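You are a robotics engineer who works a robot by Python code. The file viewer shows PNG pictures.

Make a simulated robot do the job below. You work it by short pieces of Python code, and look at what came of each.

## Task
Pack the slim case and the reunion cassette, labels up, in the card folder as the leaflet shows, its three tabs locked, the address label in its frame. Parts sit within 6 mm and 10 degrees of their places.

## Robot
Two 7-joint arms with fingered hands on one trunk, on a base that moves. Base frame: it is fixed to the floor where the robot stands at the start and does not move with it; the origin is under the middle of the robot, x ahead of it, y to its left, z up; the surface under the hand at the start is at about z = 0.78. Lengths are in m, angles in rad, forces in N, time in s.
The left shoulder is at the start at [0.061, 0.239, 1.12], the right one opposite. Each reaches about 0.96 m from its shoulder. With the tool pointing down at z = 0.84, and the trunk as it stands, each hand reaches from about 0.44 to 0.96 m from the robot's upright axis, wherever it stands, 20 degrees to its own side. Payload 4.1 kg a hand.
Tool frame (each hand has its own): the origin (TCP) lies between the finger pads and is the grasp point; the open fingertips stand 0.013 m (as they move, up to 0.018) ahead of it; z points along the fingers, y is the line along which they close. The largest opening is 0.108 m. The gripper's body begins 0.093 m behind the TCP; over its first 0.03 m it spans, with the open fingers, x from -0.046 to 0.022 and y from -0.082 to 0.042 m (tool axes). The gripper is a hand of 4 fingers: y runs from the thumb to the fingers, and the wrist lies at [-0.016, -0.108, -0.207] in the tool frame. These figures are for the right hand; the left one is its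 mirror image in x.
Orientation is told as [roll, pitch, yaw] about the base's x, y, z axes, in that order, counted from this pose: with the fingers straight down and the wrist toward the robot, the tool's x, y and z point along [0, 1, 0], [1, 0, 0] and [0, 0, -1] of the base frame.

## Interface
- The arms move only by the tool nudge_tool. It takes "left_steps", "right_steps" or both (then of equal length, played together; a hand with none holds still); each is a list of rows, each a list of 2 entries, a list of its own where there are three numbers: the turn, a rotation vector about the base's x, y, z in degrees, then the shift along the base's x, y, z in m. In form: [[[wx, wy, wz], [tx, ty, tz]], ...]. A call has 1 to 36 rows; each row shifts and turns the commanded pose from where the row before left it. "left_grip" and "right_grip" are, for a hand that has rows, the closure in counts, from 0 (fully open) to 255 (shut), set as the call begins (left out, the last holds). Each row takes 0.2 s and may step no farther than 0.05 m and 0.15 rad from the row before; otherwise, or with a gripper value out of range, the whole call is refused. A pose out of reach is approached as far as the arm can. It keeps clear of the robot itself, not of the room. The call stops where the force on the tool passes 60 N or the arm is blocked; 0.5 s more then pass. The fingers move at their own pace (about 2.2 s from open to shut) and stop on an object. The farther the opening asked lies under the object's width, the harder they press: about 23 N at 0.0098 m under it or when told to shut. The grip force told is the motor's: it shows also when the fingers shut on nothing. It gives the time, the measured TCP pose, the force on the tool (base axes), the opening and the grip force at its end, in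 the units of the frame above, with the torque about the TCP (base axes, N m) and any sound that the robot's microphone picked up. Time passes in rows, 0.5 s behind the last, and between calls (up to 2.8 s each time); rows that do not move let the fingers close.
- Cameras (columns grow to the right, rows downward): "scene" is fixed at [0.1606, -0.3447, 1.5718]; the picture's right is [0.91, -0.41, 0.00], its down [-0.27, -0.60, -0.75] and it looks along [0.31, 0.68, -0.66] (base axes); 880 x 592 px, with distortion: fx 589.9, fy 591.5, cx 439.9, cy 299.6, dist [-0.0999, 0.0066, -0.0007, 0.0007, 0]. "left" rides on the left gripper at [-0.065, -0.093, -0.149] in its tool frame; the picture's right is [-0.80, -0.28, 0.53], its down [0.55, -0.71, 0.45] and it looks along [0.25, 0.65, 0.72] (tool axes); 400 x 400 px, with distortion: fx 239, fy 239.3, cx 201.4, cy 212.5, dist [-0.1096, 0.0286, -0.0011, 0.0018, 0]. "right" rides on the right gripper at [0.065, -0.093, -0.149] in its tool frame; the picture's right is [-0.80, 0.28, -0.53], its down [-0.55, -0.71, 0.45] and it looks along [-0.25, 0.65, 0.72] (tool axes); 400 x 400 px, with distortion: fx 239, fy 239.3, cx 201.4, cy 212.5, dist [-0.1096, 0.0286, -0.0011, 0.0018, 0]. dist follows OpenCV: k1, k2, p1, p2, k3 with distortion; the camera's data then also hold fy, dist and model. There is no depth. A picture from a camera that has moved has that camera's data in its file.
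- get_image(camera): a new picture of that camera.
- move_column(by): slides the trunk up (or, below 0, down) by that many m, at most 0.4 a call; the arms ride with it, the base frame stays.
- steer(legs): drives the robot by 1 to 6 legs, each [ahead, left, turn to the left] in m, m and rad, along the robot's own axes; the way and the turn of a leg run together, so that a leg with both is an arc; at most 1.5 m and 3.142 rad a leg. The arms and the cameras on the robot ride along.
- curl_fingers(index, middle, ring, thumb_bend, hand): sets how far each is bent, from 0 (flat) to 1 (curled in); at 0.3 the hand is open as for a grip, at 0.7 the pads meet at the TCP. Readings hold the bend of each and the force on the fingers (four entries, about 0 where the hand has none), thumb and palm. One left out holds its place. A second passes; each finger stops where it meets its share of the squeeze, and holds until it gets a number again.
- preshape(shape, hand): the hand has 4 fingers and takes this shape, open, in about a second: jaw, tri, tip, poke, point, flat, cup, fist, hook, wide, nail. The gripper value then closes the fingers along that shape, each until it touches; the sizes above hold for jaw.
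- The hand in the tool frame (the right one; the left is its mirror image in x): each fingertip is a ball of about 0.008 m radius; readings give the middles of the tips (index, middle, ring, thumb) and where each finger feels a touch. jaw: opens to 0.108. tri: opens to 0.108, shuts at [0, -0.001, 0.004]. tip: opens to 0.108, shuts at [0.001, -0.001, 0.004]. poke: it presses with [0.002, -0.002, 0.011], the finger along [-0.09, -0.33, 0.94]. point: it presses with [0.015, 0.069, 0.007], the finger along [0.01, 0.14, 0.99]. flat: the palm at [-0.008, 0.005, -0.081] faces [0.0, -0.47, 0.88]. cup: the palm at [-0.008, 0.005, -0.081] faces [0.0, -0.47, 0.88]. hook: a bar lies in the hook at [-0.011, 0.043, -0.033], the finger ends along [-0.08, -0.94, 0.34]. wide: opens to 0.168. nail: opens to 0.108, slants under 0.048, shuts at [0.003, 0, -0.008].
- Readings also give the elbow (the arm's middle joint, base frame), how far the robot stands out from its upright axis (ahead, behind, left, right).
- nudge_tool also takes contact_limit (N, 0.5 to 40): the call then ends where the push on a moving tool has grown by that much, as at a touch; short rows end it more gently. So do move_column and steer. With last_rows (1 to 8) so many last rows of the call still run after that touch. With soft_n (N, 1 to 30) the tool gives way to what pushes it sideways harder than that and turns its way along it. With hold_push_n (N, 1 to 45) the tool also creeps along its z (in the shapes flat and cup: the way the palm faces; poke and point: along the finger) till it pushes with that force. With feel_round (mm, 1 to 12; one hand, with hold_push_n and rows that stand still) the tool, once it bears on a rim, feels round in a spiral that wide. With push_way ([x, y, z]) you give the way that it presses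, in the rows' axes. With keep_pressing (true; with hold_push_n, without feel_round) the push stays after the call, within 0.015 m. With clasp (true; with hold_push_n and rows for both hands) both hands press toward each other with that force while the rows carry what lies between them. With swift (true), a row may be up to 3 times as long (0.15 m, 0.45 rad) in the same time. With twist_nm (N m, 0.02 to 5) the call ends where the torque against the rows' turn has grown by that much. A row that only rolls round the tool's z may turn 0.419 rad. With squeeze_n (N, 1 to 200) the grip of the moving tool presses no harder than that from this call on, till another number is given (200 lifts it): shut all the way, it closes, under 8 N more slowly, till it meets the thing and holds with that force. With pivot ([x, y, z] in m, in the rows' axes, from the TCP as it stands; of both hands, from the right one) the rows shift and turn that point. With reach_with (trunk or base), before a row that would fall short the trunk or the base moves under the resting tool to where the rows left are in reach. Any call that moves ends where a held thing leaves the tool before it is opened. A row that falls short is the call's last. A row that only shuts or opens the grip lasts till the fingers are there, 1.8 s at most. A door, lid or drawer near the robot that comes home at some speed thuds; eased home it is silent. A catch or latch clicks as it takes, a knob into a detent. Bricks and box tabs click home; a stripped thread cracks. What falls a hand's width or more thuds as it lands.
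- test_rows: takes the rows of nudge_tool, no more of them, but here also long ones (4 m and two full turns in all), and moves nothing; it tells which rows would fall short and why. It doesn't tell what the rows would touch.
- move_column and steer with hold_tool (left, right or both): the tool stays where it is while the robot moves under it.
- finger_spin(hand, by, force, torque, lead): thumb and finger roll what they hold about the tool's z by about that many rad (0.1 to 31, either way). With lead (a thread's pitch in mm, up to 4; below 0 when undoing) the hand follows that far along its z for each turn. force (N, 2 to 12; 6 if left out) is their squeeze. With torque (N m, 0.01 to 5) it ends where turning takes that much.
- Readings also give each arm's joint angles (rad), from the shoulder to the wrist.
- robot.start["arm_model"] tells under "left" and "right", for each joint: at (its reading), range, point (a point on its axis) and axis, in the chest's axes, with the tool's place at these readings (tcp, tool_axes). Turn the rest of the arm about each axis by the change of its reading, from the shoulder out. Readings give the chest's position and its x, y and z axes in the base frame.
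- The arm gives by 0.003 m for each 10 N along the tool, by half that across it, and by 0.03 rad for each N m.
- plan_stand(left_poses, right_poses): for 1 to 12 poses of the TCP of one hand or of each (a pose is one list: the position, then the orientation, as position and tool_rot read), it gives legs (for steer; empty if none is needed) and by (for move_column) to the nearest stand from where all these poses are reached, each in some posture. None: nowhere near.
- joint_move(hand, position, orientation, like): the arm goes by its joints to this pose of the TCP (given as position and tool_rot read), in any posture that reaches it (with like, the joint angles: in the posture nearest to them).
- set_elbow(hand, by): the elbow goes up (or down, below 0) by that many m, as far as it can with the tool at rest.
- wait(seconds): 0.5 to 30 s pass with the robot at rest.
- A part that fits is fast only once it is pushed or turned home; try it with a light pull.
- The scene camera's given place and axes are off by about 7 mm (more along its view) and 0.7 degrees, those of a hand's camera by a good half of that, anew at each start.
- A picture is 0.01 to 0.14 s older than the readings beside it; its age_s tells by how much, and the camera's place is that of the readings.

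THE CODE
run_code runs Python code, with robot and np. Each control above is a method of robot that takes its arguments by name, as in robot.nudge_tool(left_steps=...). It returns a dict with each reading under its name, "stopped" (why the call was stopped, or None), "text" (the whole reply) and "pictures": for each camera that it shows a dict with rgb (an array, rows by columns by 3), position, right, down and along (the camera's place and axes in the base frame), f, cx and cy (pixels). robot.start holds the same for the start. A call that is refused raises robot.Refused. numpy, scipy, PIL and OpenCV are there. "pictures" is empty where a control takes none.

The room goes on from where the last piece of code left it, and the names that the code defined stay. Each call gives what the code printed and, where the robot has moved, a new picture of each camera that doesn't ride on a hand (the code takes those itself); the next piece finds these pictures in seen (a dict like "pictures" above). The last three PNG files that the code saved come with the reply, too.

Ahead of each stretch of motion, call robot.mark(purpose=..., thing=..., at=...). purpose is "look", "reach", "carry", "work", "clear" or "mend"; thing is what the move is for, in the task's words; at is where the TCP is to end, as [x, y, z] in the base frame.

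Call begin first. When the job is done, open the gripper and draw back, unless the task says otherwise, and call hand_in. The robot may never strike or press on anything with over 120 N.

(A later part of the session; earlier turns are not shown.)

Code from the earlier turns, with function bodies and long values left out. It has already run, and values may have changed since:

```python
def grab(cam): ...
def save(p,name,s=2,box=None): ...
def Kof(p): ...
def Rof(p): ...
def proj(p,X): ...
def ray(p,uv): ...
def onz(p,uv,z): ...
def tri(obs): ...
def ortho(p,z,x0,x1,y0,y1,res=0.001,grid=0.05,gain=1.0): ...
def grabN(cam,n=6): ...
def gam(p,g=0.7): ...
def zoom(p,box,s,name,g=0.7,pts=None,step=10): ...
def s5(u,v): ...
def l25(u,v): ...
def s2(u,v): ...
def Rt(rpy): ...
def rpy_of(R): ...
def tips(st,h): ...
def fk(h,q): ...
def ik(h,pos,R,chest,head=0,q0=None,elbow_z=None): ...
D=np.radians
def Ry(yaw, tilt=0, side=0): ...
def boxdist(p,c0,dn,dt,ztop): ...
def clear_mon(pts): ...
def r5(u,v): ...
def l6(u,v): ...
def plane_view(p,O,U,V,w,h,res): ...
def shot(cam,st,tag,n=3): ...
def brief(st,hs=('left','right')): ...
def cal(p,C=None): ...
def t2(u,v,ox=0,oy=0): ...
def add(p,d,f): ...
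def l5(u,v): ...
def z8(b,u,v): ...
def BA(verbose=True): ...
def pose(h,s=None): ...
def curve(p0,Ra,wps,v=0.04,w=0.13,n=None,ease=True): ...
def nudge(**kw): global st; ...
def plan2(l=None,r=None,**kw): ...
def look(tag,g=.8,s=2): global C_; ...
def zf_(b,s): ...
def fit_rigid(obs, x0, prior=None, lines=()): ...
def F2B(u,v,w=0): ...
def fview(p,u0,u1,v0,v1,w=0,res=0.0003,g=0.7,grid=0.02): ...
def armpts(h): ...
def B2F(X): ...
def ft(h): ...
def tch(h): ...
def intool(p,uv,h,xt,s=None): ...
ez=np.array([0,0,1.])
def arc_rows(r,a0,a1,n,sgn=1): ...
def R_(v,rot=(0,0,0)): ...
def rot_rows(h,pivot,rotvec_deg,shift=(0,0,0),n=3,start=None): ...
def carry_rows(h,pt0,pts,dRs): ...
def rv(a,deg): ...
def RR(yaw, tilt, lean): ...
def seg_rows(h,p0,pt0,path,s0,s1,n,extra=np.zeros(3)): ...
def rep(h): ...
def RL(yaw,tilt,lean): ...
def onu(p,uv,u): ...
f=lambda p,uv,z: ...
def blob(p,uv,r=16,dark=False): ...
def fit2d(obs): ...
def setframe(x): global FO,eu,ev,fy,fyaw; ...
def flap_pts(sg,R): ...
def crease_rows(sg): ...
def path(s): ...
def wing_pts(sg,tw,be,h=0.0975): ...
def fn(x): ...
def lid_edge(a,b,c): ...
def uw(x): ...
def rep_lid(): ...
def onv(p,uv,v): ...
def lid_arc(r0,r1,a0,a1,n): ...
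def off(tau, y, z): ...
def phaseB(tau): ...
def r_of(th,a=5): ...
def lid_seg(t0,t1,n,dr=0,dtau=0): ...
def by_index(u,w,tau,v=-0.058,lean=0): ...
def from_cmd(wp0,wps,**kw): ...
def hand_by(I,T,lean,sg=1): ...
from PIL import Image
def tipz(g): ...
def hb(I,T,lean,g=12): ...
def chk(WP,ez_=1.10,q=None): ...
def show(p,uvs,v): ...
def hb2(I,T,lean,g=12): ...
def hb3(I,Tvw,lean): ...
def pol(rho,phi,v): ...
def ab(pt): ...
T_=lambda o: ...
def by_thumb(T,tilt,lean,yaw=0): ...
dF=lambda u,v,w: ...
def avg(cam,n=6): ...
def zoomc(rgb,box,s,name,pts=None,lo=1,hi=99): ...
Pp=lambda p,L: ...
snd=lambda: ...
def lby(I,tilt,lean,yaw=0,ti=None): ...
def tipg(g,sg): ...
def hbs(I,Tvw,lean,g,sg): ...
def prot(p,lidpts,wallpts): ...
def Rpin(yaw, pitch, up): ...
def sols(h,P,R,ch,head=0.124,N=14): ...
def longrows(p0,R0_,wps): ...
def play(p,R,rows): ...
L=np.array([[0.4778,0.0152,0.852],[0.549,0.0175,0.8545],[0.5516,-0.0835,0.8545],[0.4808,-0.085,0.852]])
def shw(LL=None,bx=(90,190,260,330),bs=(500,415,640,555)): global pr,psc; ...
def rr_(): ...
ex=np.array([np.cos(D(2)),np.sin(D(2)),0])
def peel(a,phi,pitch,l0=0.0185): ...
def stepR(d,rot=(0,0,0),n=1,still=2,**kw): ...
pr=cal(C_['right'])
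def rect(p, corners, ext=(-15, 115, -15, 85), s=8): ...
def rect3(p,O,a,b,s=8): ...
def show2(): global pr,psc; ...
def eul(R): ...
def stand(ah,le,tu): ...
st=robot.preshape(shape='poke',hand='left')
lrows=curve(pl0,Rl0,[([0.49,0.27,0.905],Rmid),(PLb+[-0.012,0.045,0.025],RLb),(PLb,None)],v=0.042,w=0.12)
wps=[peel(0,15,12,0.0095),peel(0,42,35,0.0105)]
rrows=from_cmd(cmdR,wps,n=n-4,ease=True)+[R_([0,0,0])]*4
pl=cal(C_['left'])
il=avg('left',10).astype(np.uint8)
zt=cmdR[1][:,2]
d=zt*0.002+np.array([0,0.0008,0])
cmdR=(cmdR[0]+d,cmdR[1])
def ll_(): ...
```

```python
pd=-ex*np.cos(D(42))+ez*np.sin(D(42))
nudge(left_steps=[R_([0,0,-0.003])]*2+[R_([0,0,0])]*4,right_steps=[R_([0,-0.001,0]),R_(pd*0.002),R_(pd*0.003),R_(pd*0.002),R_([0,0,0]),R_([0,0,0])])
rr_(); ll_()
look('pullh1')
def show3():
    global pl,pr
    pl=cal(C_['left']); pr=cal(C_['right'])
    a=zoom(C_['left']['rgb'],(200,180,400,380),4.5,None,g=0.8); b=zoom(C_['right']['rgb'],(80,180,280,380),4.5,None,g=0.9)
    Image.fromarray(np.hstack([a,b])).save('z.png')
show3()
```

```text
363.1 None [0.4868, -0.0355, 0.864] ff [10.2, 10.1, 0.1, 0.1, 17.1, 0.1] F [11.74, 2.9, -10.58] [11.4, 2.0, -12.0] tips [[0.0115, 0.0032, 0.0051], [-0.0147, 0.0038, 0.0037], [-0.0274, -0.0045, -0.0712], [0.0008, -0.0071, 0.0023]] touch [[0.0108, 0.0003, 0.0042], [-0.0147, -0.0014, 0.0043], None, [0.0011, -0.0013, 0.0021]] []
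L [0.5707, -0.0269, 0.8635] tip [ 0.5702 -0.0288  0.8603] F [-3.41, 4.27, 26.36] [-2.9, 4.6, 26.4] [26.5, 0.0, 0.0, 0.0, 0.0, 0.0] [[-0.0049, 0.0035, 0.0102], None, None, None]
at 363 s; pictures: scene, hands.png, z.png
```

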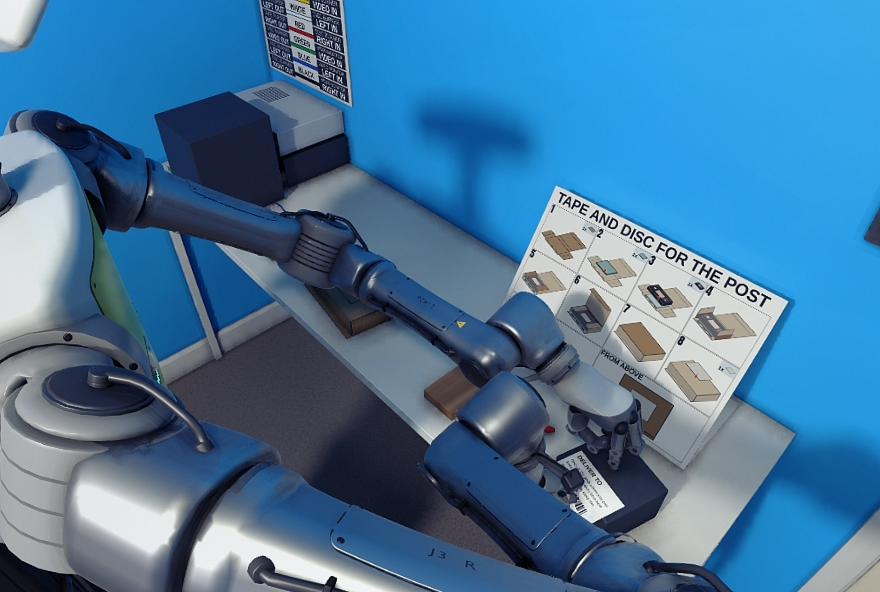

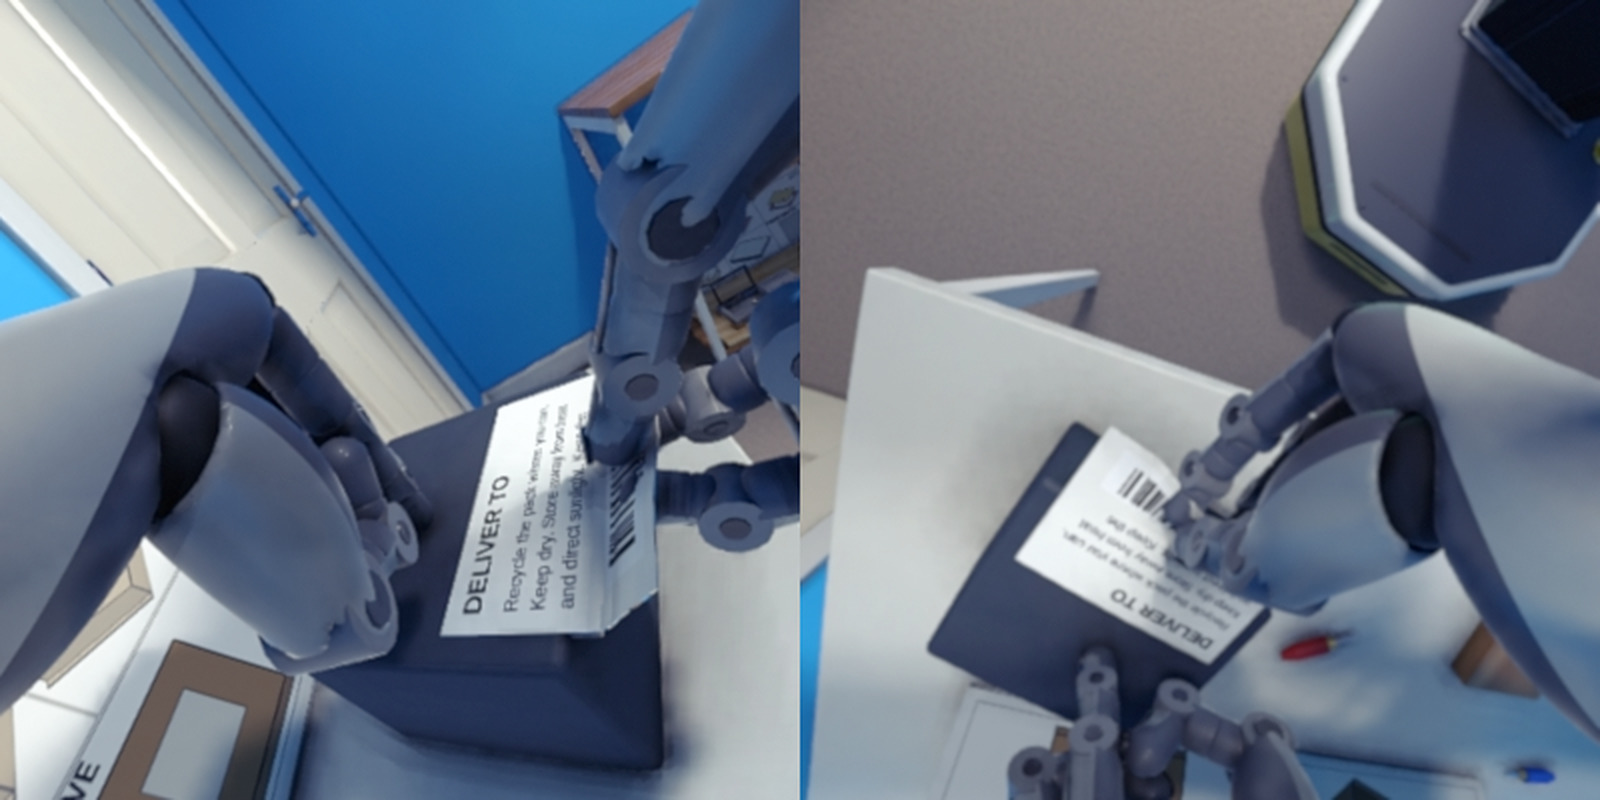

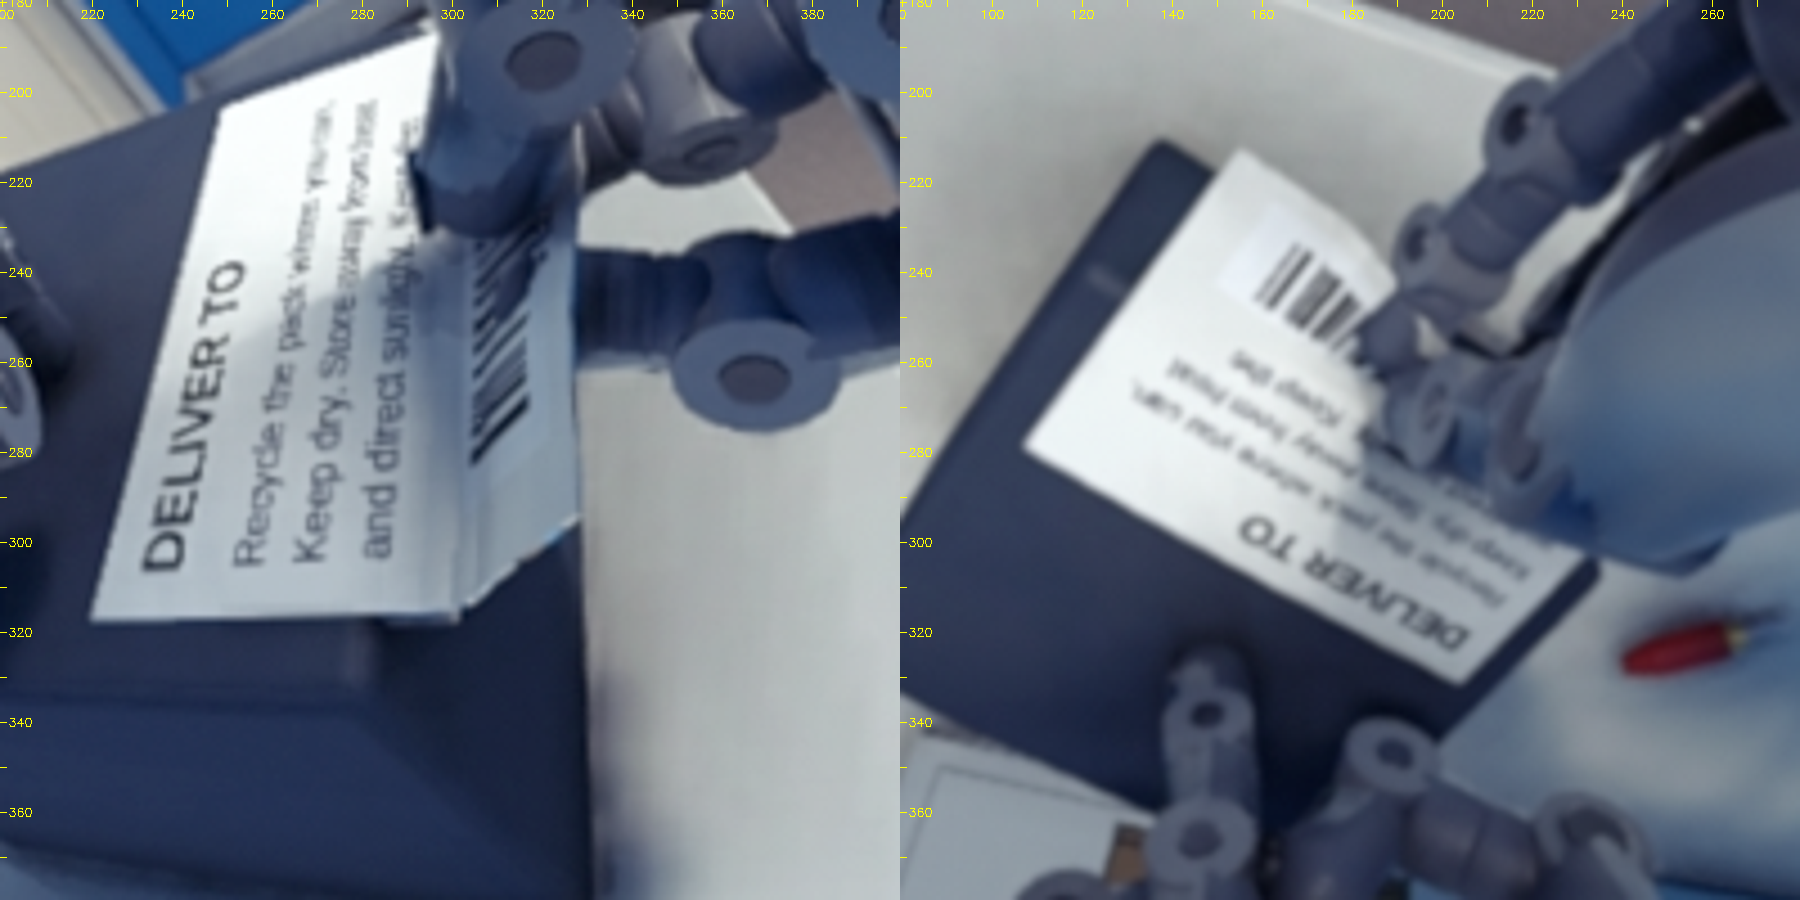

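```python
stepR(pd*2.2+np.array([0,0.6,0]),still=2); ll_()
if np.linalg.norm(st['right_mean force'])>12:
    stepR(pd*2.2,still=2); ll_()
look('pullh2'); show3()
```

```text
364.2 None [0.484, -0.0358, 0.8651] ff [8.5, 11.1, 0.0, 0.0, 18.3, 0.1] F [12.15, 2.52, -11.85] [11.5, 2.0, -10.0] tips [[0.0101, 0.0053, 0.0038], [-0.0072, 0.0045, 0.0027], [-0.0274, -0.0045, -0.0712], [0.0011, -0.0058, 0.0023]] touch [[0.01, 0.0003, 0.0045], [-0.0067, -0.0001, 0.0043], None, [0.0022, -0.0006, 0.0016]] []
   M [-0.01, 0.05, 0.06]
L [0.5704, -0.027, 0.8635] tip [ 0.5697 -0.0295  0.8612] F [-3.57, 4.26, 26.34] [-3.5, 4.2, 25.9] [26.1, 0.0, 0.0, 0.0, 0.0, 0.0] [[-0.0055, 0.0034, 0.0123], None, None, None]
365.3 None [0.4833, -0.0353, 0.8663] ff [7.3, 11.2, 0.0, 0.0, 16.2, 0.1] F [11.7, 1.72, -12.16] [11.6, 2.4, -12.1] tips [[0.0101, 0.0053, 0.0038], [-0.0072, 0.0045, 0.0027], [-0.0274, -0.0045, -0.0712], [0.0011, -0.0058, 0.0023]] touch [[0.0098, 0.0, 0.0044], [-0.0063, -0.0001, 0.0044], None, [0.0012, -0.0004, 0.0025]] []
   M [-0.06, 0.08, 0.04]
L [0.5709, -0.0268, 0.8635] tip [ 0.5693 -0.03    0.8617] F [-3.67, 4.59, 26.43] [-3.5, 4.4, 26.2] [26.2, 0.0, 0.0, 0.0, 0.0, 0.0] [[-0.0062, 0.0046, 0.0116], None, None, None]
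at 365 s; pictures: scene, hands.png, z.png
```

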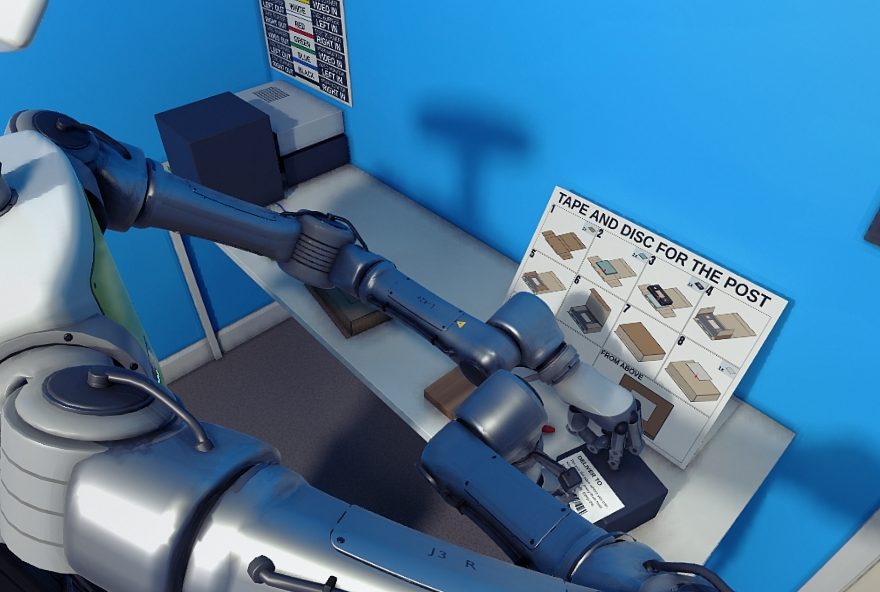

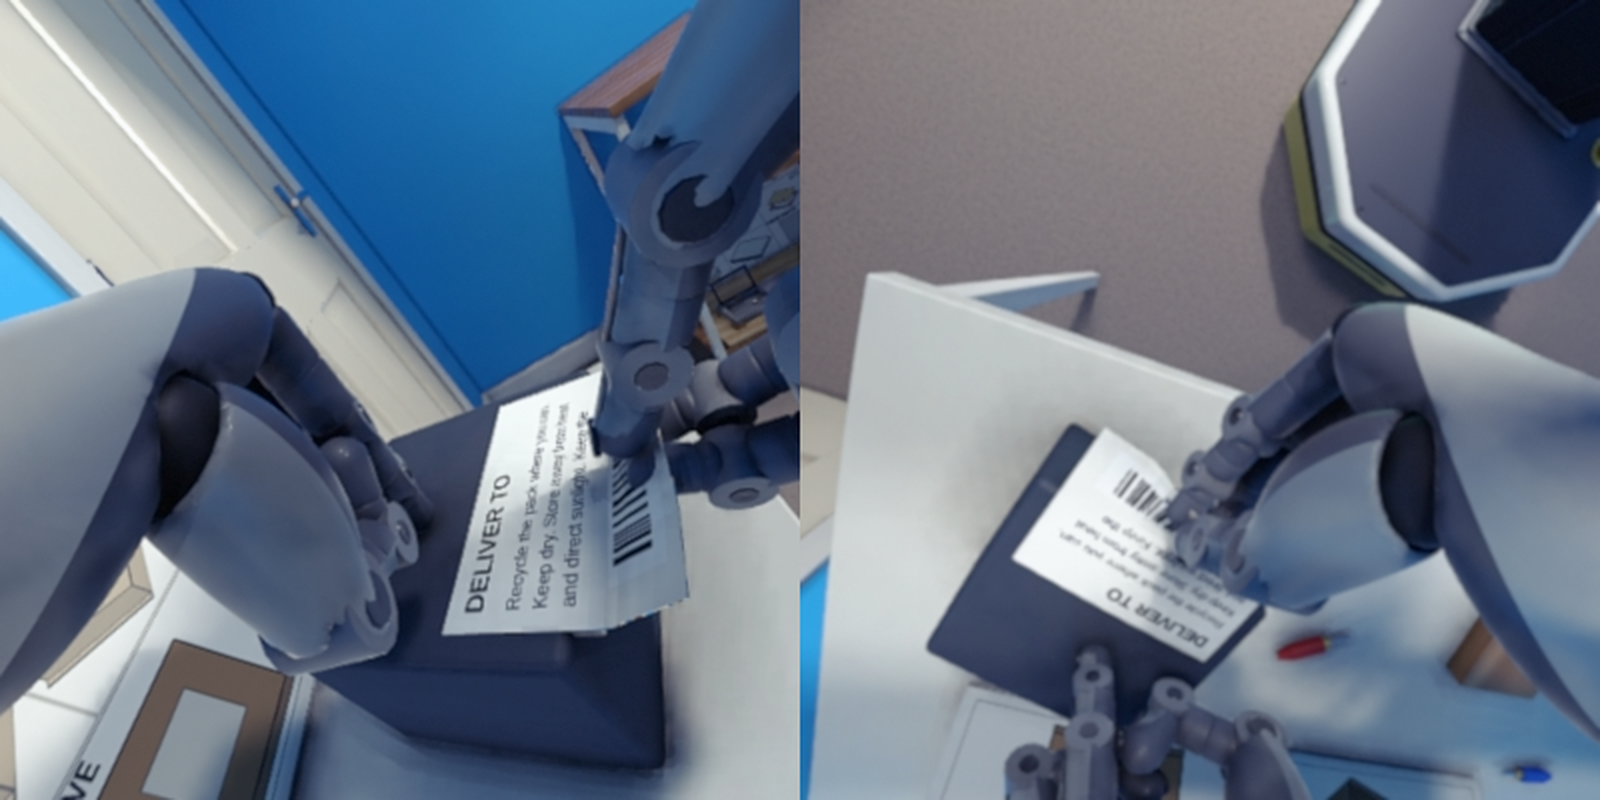

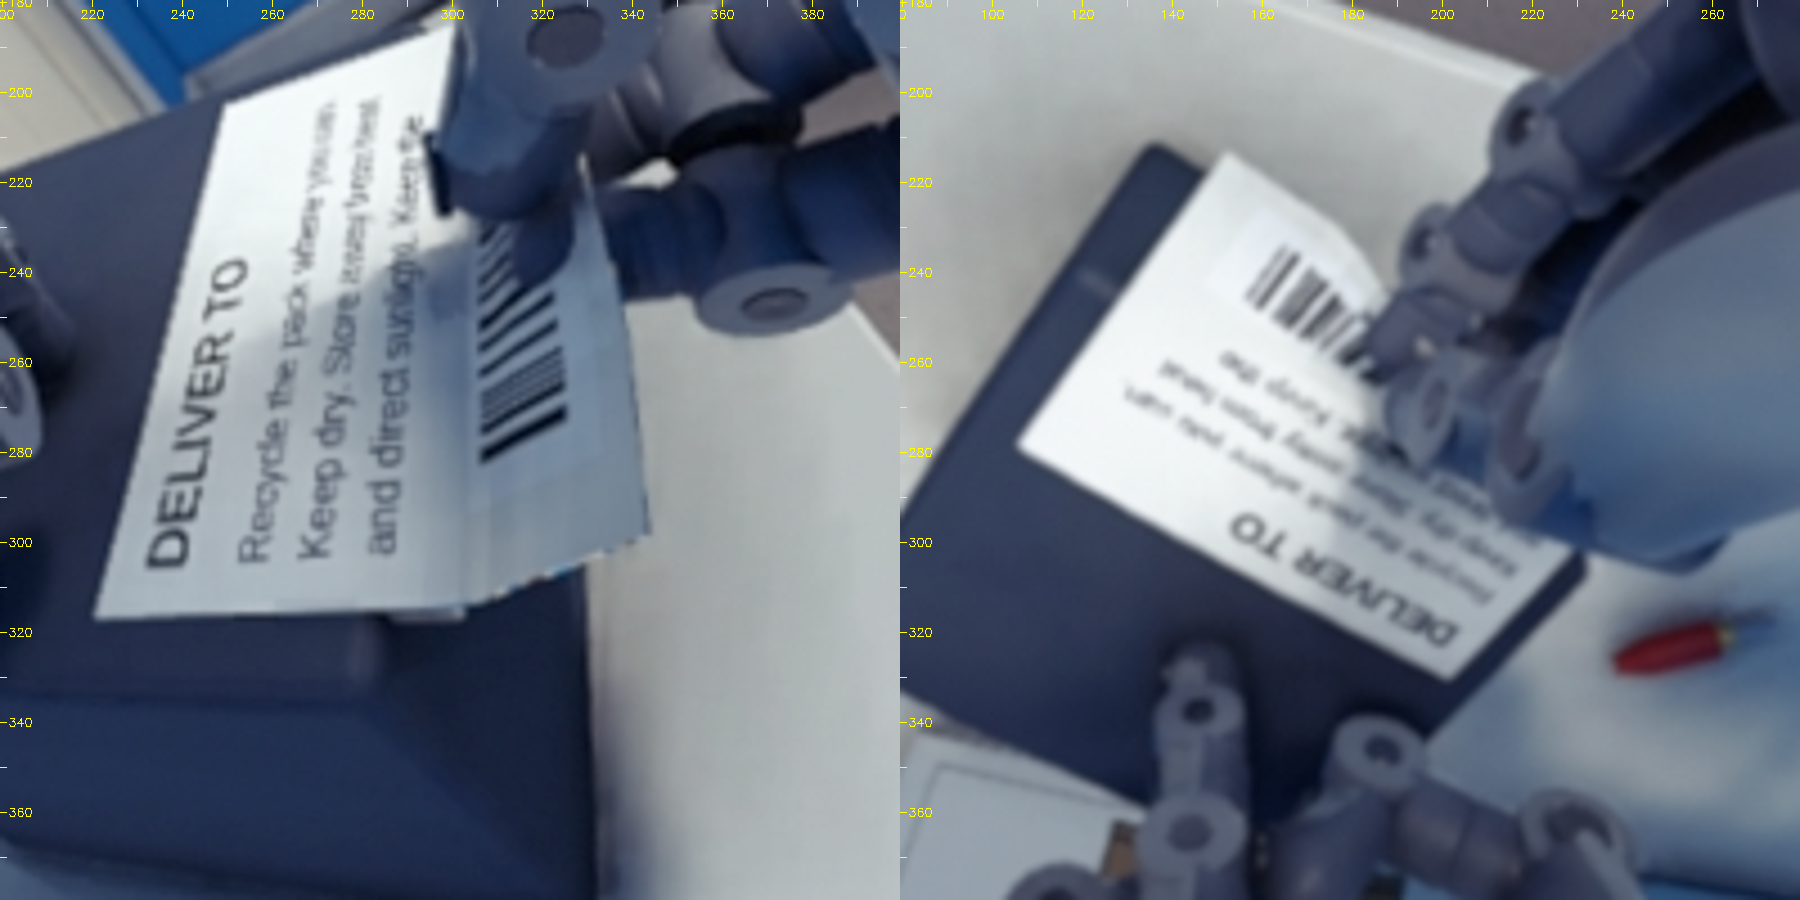

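```python
robot.mark(purpose='mend',thing='address label',at=[0.485,-0.0438,0.856])
nudge(right_steps=[R_(-pd*0.004),R_(-pd*0.004)]); rr_()
cmdR=(cmdR[0]+pd*(0.007+0.0044-0.008)+np.array([0,-0.0004,0]),cmdR[1]); print(cmdR[0])
st=robot.preshape(shape='jaw',hand='right'); rr_(); ll_()
EDGE=np.array([0.4995,-0.0438,0.8545]); PT=np.array([0,0.0,0.0045])
wps=[peel(0,10,10,0.0105)]
rows=from_cmd(cmdR,wps,n=5)
nudge(right_steps=rows+[R_([0,0,0])]*3,right_grip=225); rr_(); cmdR=wps[-1]
look('jaw'); show3()
```

```text
366.2 None [0.4827, -0.0358, 0.8648] ff [8.1, 12.2, 0.0, 0.0, 19.5, 0.1] F None [0.4, -1.6, -1.0] tips [[0.0093, 0.0052, 0.0036], [-0.0091, 0.0055, 0.0041], [-0.0274, -0.0045, -0.0712], [0.0011, -0.0058, 0.0023]] touch [[0.0095, -0.0001, 0.0045], [-0.0089, -0.0005, 0.0056], None, [0.0005, 0.0001, 0.0023]] []
[ 0.48505672 -0.03505199  0.8644157 ]
367.1 None [0.4816, -0.0356, 0.8655] ff [0.1, 0.0, 0.0, 0.0, 0.0, 0.0] F None [-0.3, -0.3, 0.1] tips [[0.0093, 0.0588, 0.0036], [-0.0101, 0.0544, 0.0053], [-0.0289, 0.0569, 0.0005], [-0.007, -0.0568, 0.0028]] touch None []
L [0.5698, -0.0254, 0.8643] tip [ 0.5692 -0.029   0.8618] F None [-2.2, 6.1, 22.7] [22.6, 0.0, 0.0, 0.0, 0.1, 0.0] [[-0.0055, 0.0047, 0.0109], None, None, None]
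370.0 None [0.4847, -0.0459, 0.8557] ff [0.0, 0.0, 0.1, 0.0, 0.0, 0.0] F [0.18, 0.29, 0.12] [0.0, -0.6, 0.4] tips [[0.0079, 0.0111, 0.0037], [-0.0095, 0.0132, 0.0039], [-0.027, 0.0149, -0.0002], [0.0009, -0.0113, 0.0019]] touch None []
at 370 s; pictures: scene, hands.png, z.png
```

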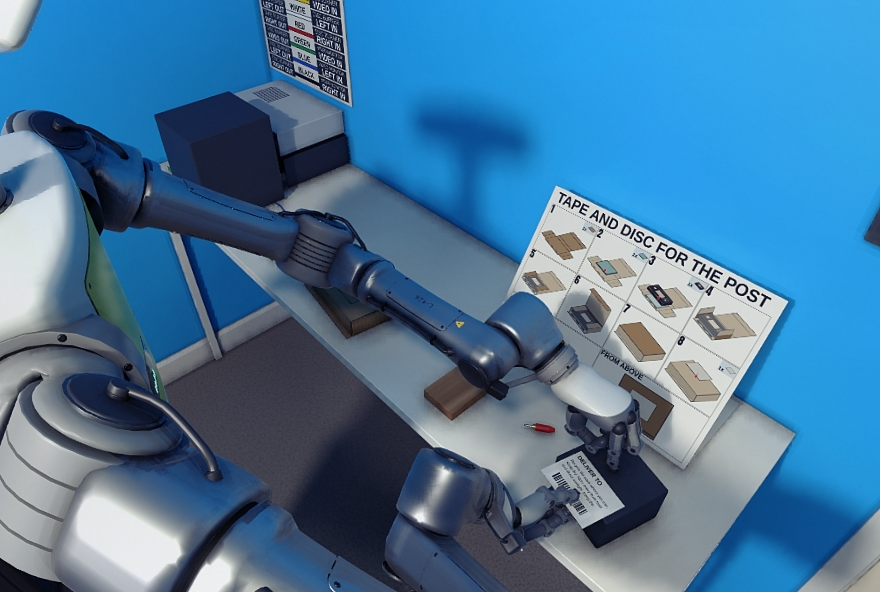

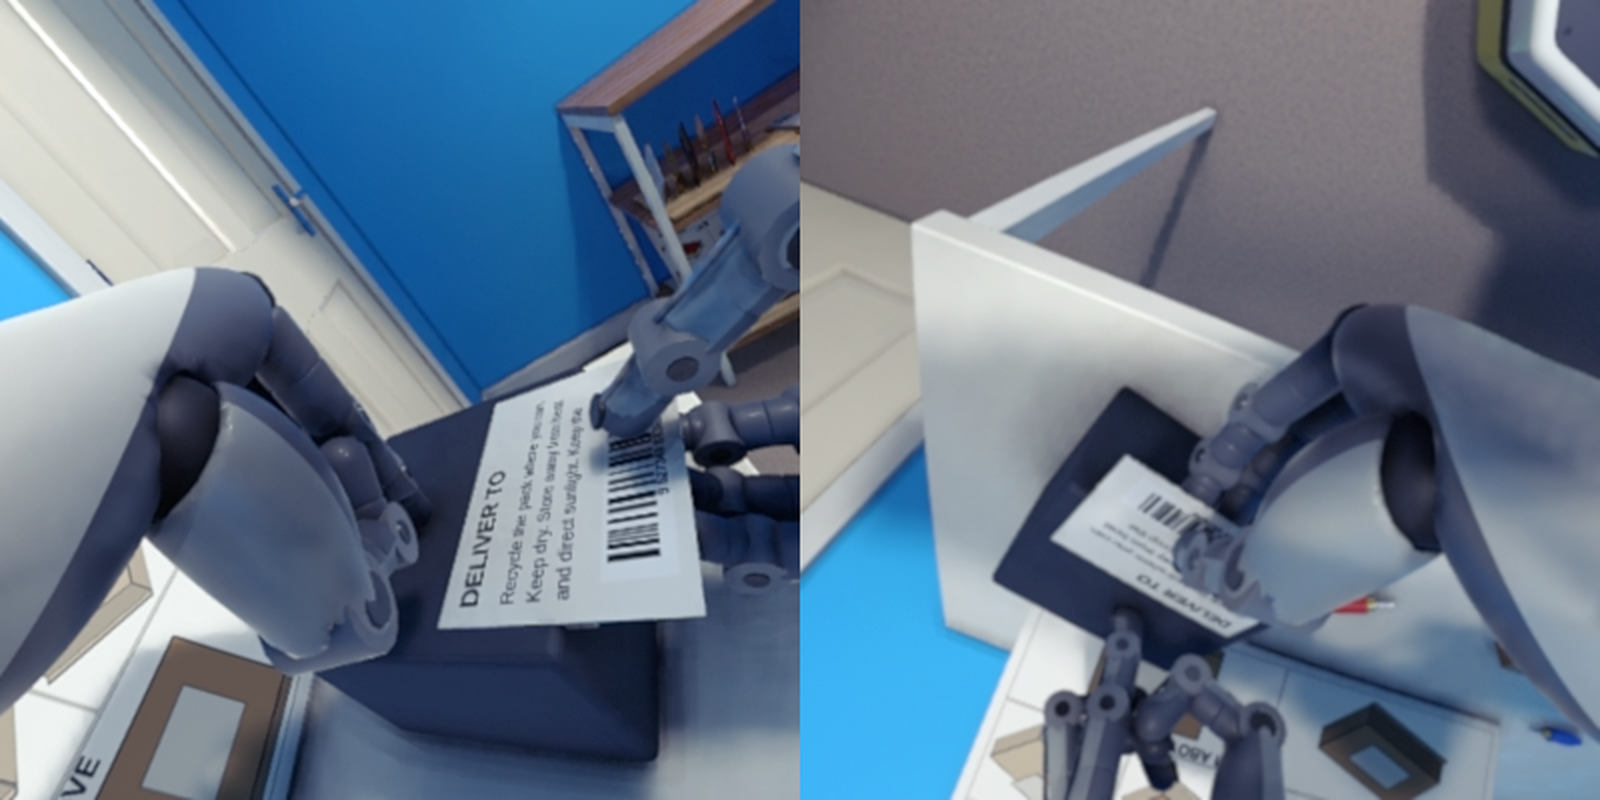

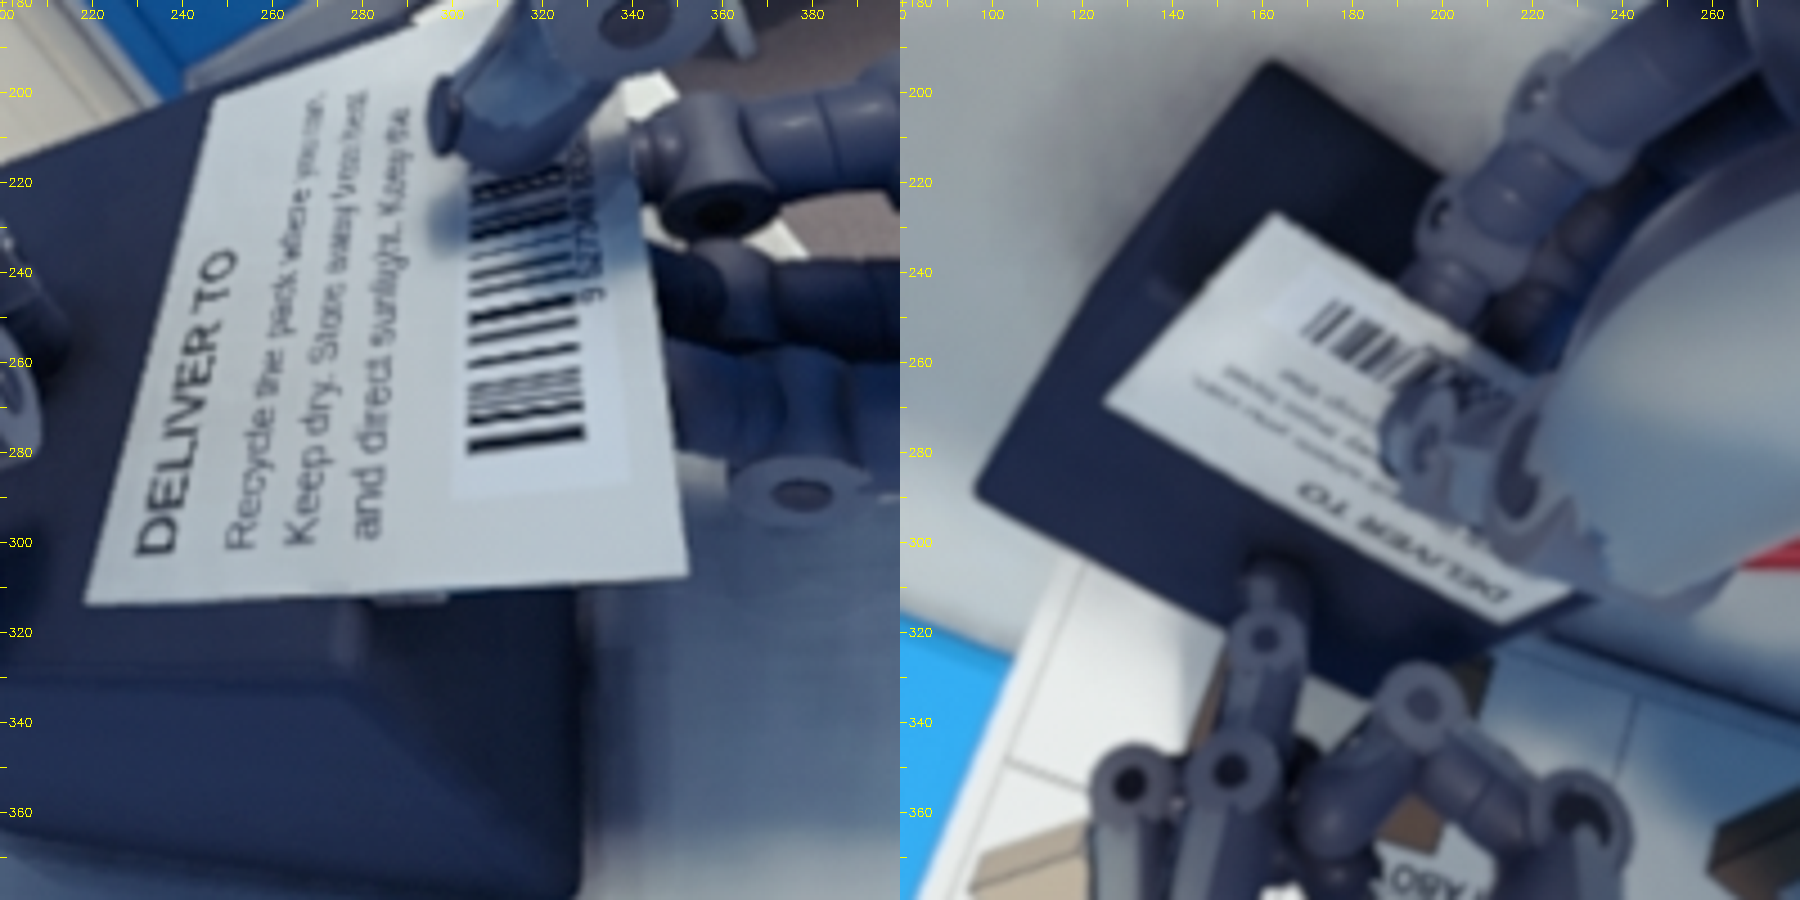

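```python
robot.mark(purpose='work',thing='address label',at=[0.47,-0.043,0.89])
nudge(right_steps=[R_([0.0005,0.0015,0])]+[R_([0,0,0])]*3,right_grip=255,squeeze_n=23); rr_()
EDGE=EDGE+[0.0005,0.0015,0]; cmdR=(cmdR[0]+[0.0005,0.0015,0],cmdR[1])
wps=[peel(0,30,27,0.0108),peel(0,52,45,0.0128)]
nudge(right_steps=from_cmd(cmdR,wps,v=0.004,w=0.11)+[R_([0,0,0])]*2); rr_(); ll_(); cmdR=wps[-1]
look('jaw2'); show3()
```

```text
371.3 None [0.4855, -0.043, 0.8569] ff [10.6, 6.6, 0.9, 0.0, 20.7, 0.1] F [-0.02, 0.36, 0.42] [1.1, 1.9, 1.5] tips [[0.0086, 0.0065, 0.0037], [-0.0104, 0.0068, 0.0046], [-0.0267, 0.0018, 0.0006], [0.0025, -0.0046, 0.0033]] touch [[0.0093, 0.001, 0.0033], [-0.0106, 0.001, 0.0034], [-0.0213, 0.0008, 0.0017], [0.002, 0.0012, 0.0021]] []
373.6 None [0.4885, -0.0455, 0.8662] ff [14.2, 8.2, 4.0, 0.0, 21.1, 0.0] F [2.25, 0.71, -3.54] [0.0, -1.4, -2.9] tips [[0.0032, 0.006, 0.0026], [-0.0104, 0.0068, 0.0046], [-0.0279, 0.0051, 0.0008], [0.002, -0.004, 0.0031]] touch [[0.0026, 0.0022, 0.0032], [-0.0096, 0.0017, 0.0037], [-0.0242, 0.0013, 0.0], [0.0022, 0.0013, 0.0031]] []
L [0.5691, -0.0252, 0.8631] tip [ 0.5687 -0.0289  0.8598] F [-5.77, 8.42, 24.01] [-5.7, 9.4, 23.4] [23.8, 0.1, 0.0, 0.0, 0.0, 0.1] [[-0.0042, 0.006, 0.0116], None, None, None]
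at 374 s; pictures: scene, hands.png, z.png
```

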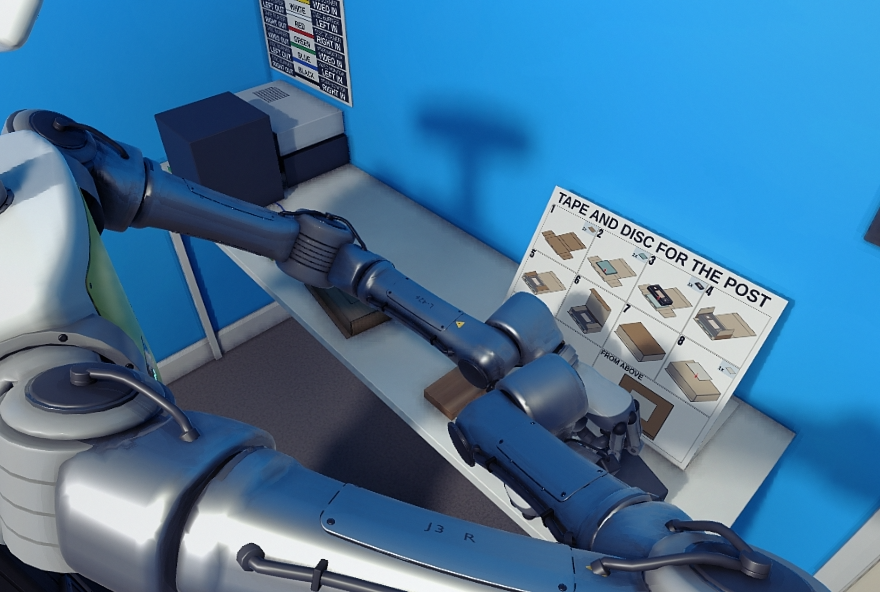

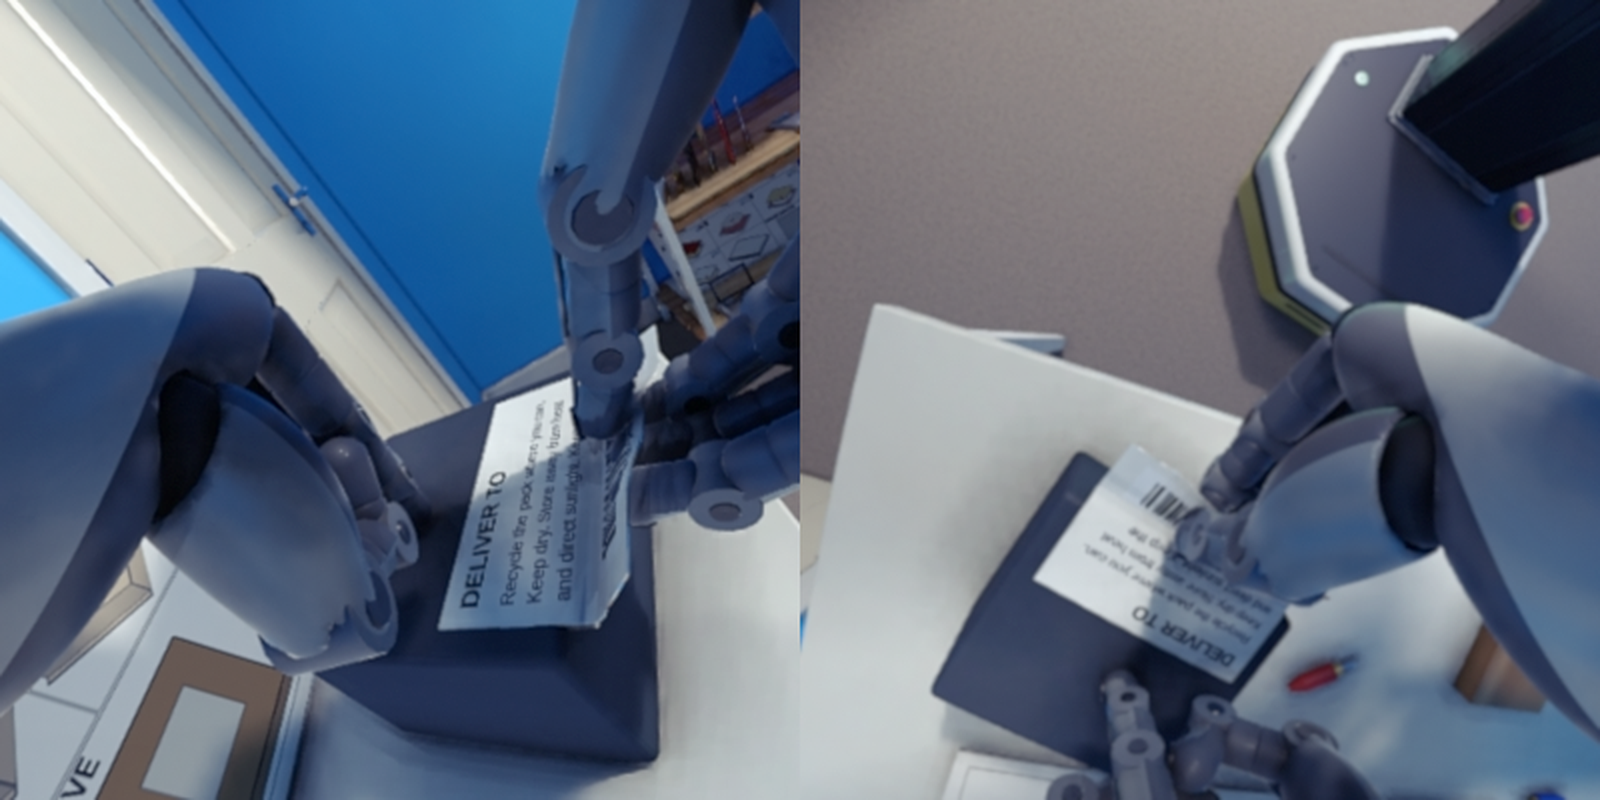

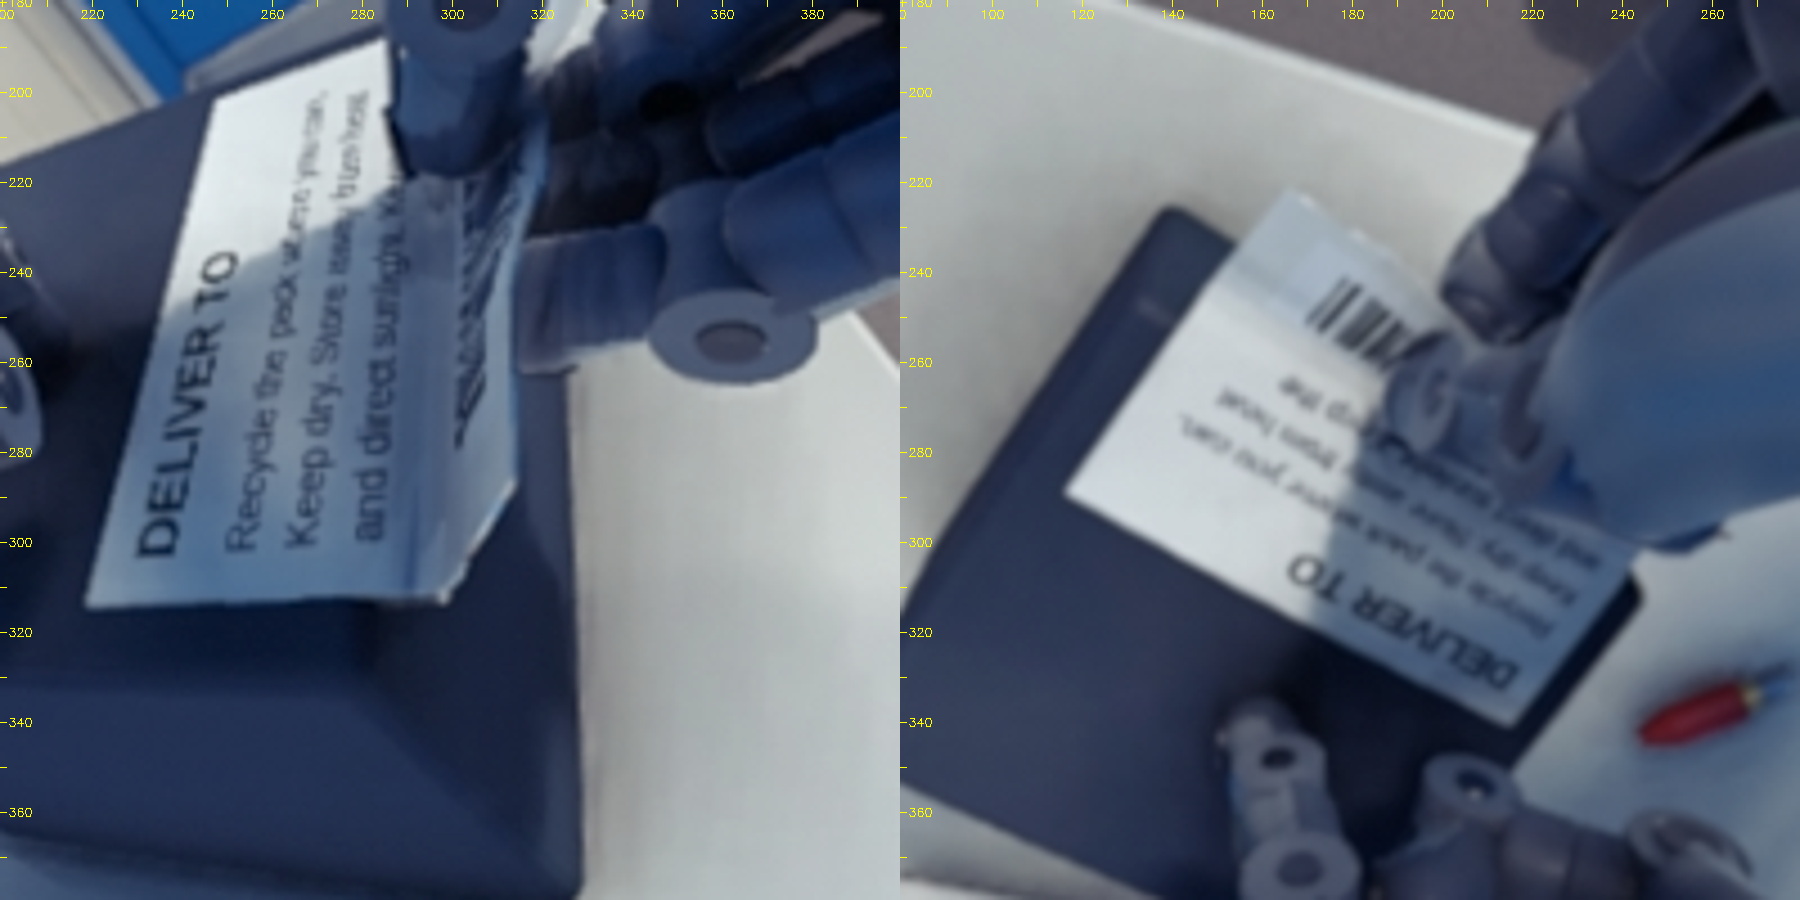

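```python
pd=-ex*np.cos(D(58))+ez*np.sin(D(58))
stepR(pd*3.0,still=2)
if np.linalg.norm(st['right_mean force'])>5: stepR(pd*3.0,still=2)
ll_()
look('jaw3'); show3()
```

```text
374.7 None [0.4897, -0.045, 0.8674] ff [12.6, 8.3, 5.1, 0.1, 18.2, 0.0] F [3.57, -0.37, -6.85] [3.9, -1.3, -6.8] tips [[0.0047, 0.0079, 0.0035], [-0.0111, 0.007, 0.0042], [-0.0276, -0.0011, -0.001], [0.0022, -0.0033, 0.0019]] touch [[0.0051, 0.0022, 0.0041], [-0.011, 0.0027, 0.0038], [-0.022, 0.0021, -0.0023], [0.0022, 0.0024, 0.0021]] []
   M [-0.07, 0.08, -0.01]
375.8 None [0.4893, -0.0447, 0.8677] ff [11.4, 7.8, 3.9, 0.1, 15.7, 0.0] F [7.98, -0.19, -13.08] [8.4, 0.1, -12.6] tips [[0.0047, 0.0079, 0.0035], [-0.0111, 0.007, 0.0042], [-0.0276, -0.0011, -0.001], [0.0027, -0.0047, 0.0037]] touch [[0.0049, 0.0022, 0.0044], [-0.011, 0.0014, 0.0047], [-0.0224, 0.0008, -0.0018], [0.0021, 0.0029, 0.003]] []
   M [-0.07, -0.03, 0.06]
L [0.5693, -0.0254, 0.8631] tip [ 0.5689 -0.0291  0.8598] F [-7.31, 8.1, 25.22] [-7.4, 8.2, 24.5] [25.0, 0.0, 0.1, 0.0, 0.0, 0.0] [[-0.0056, 0.0054, 0.0115], None, None, None]
at 376 s; pictures: scene, hands.png, z.png
```

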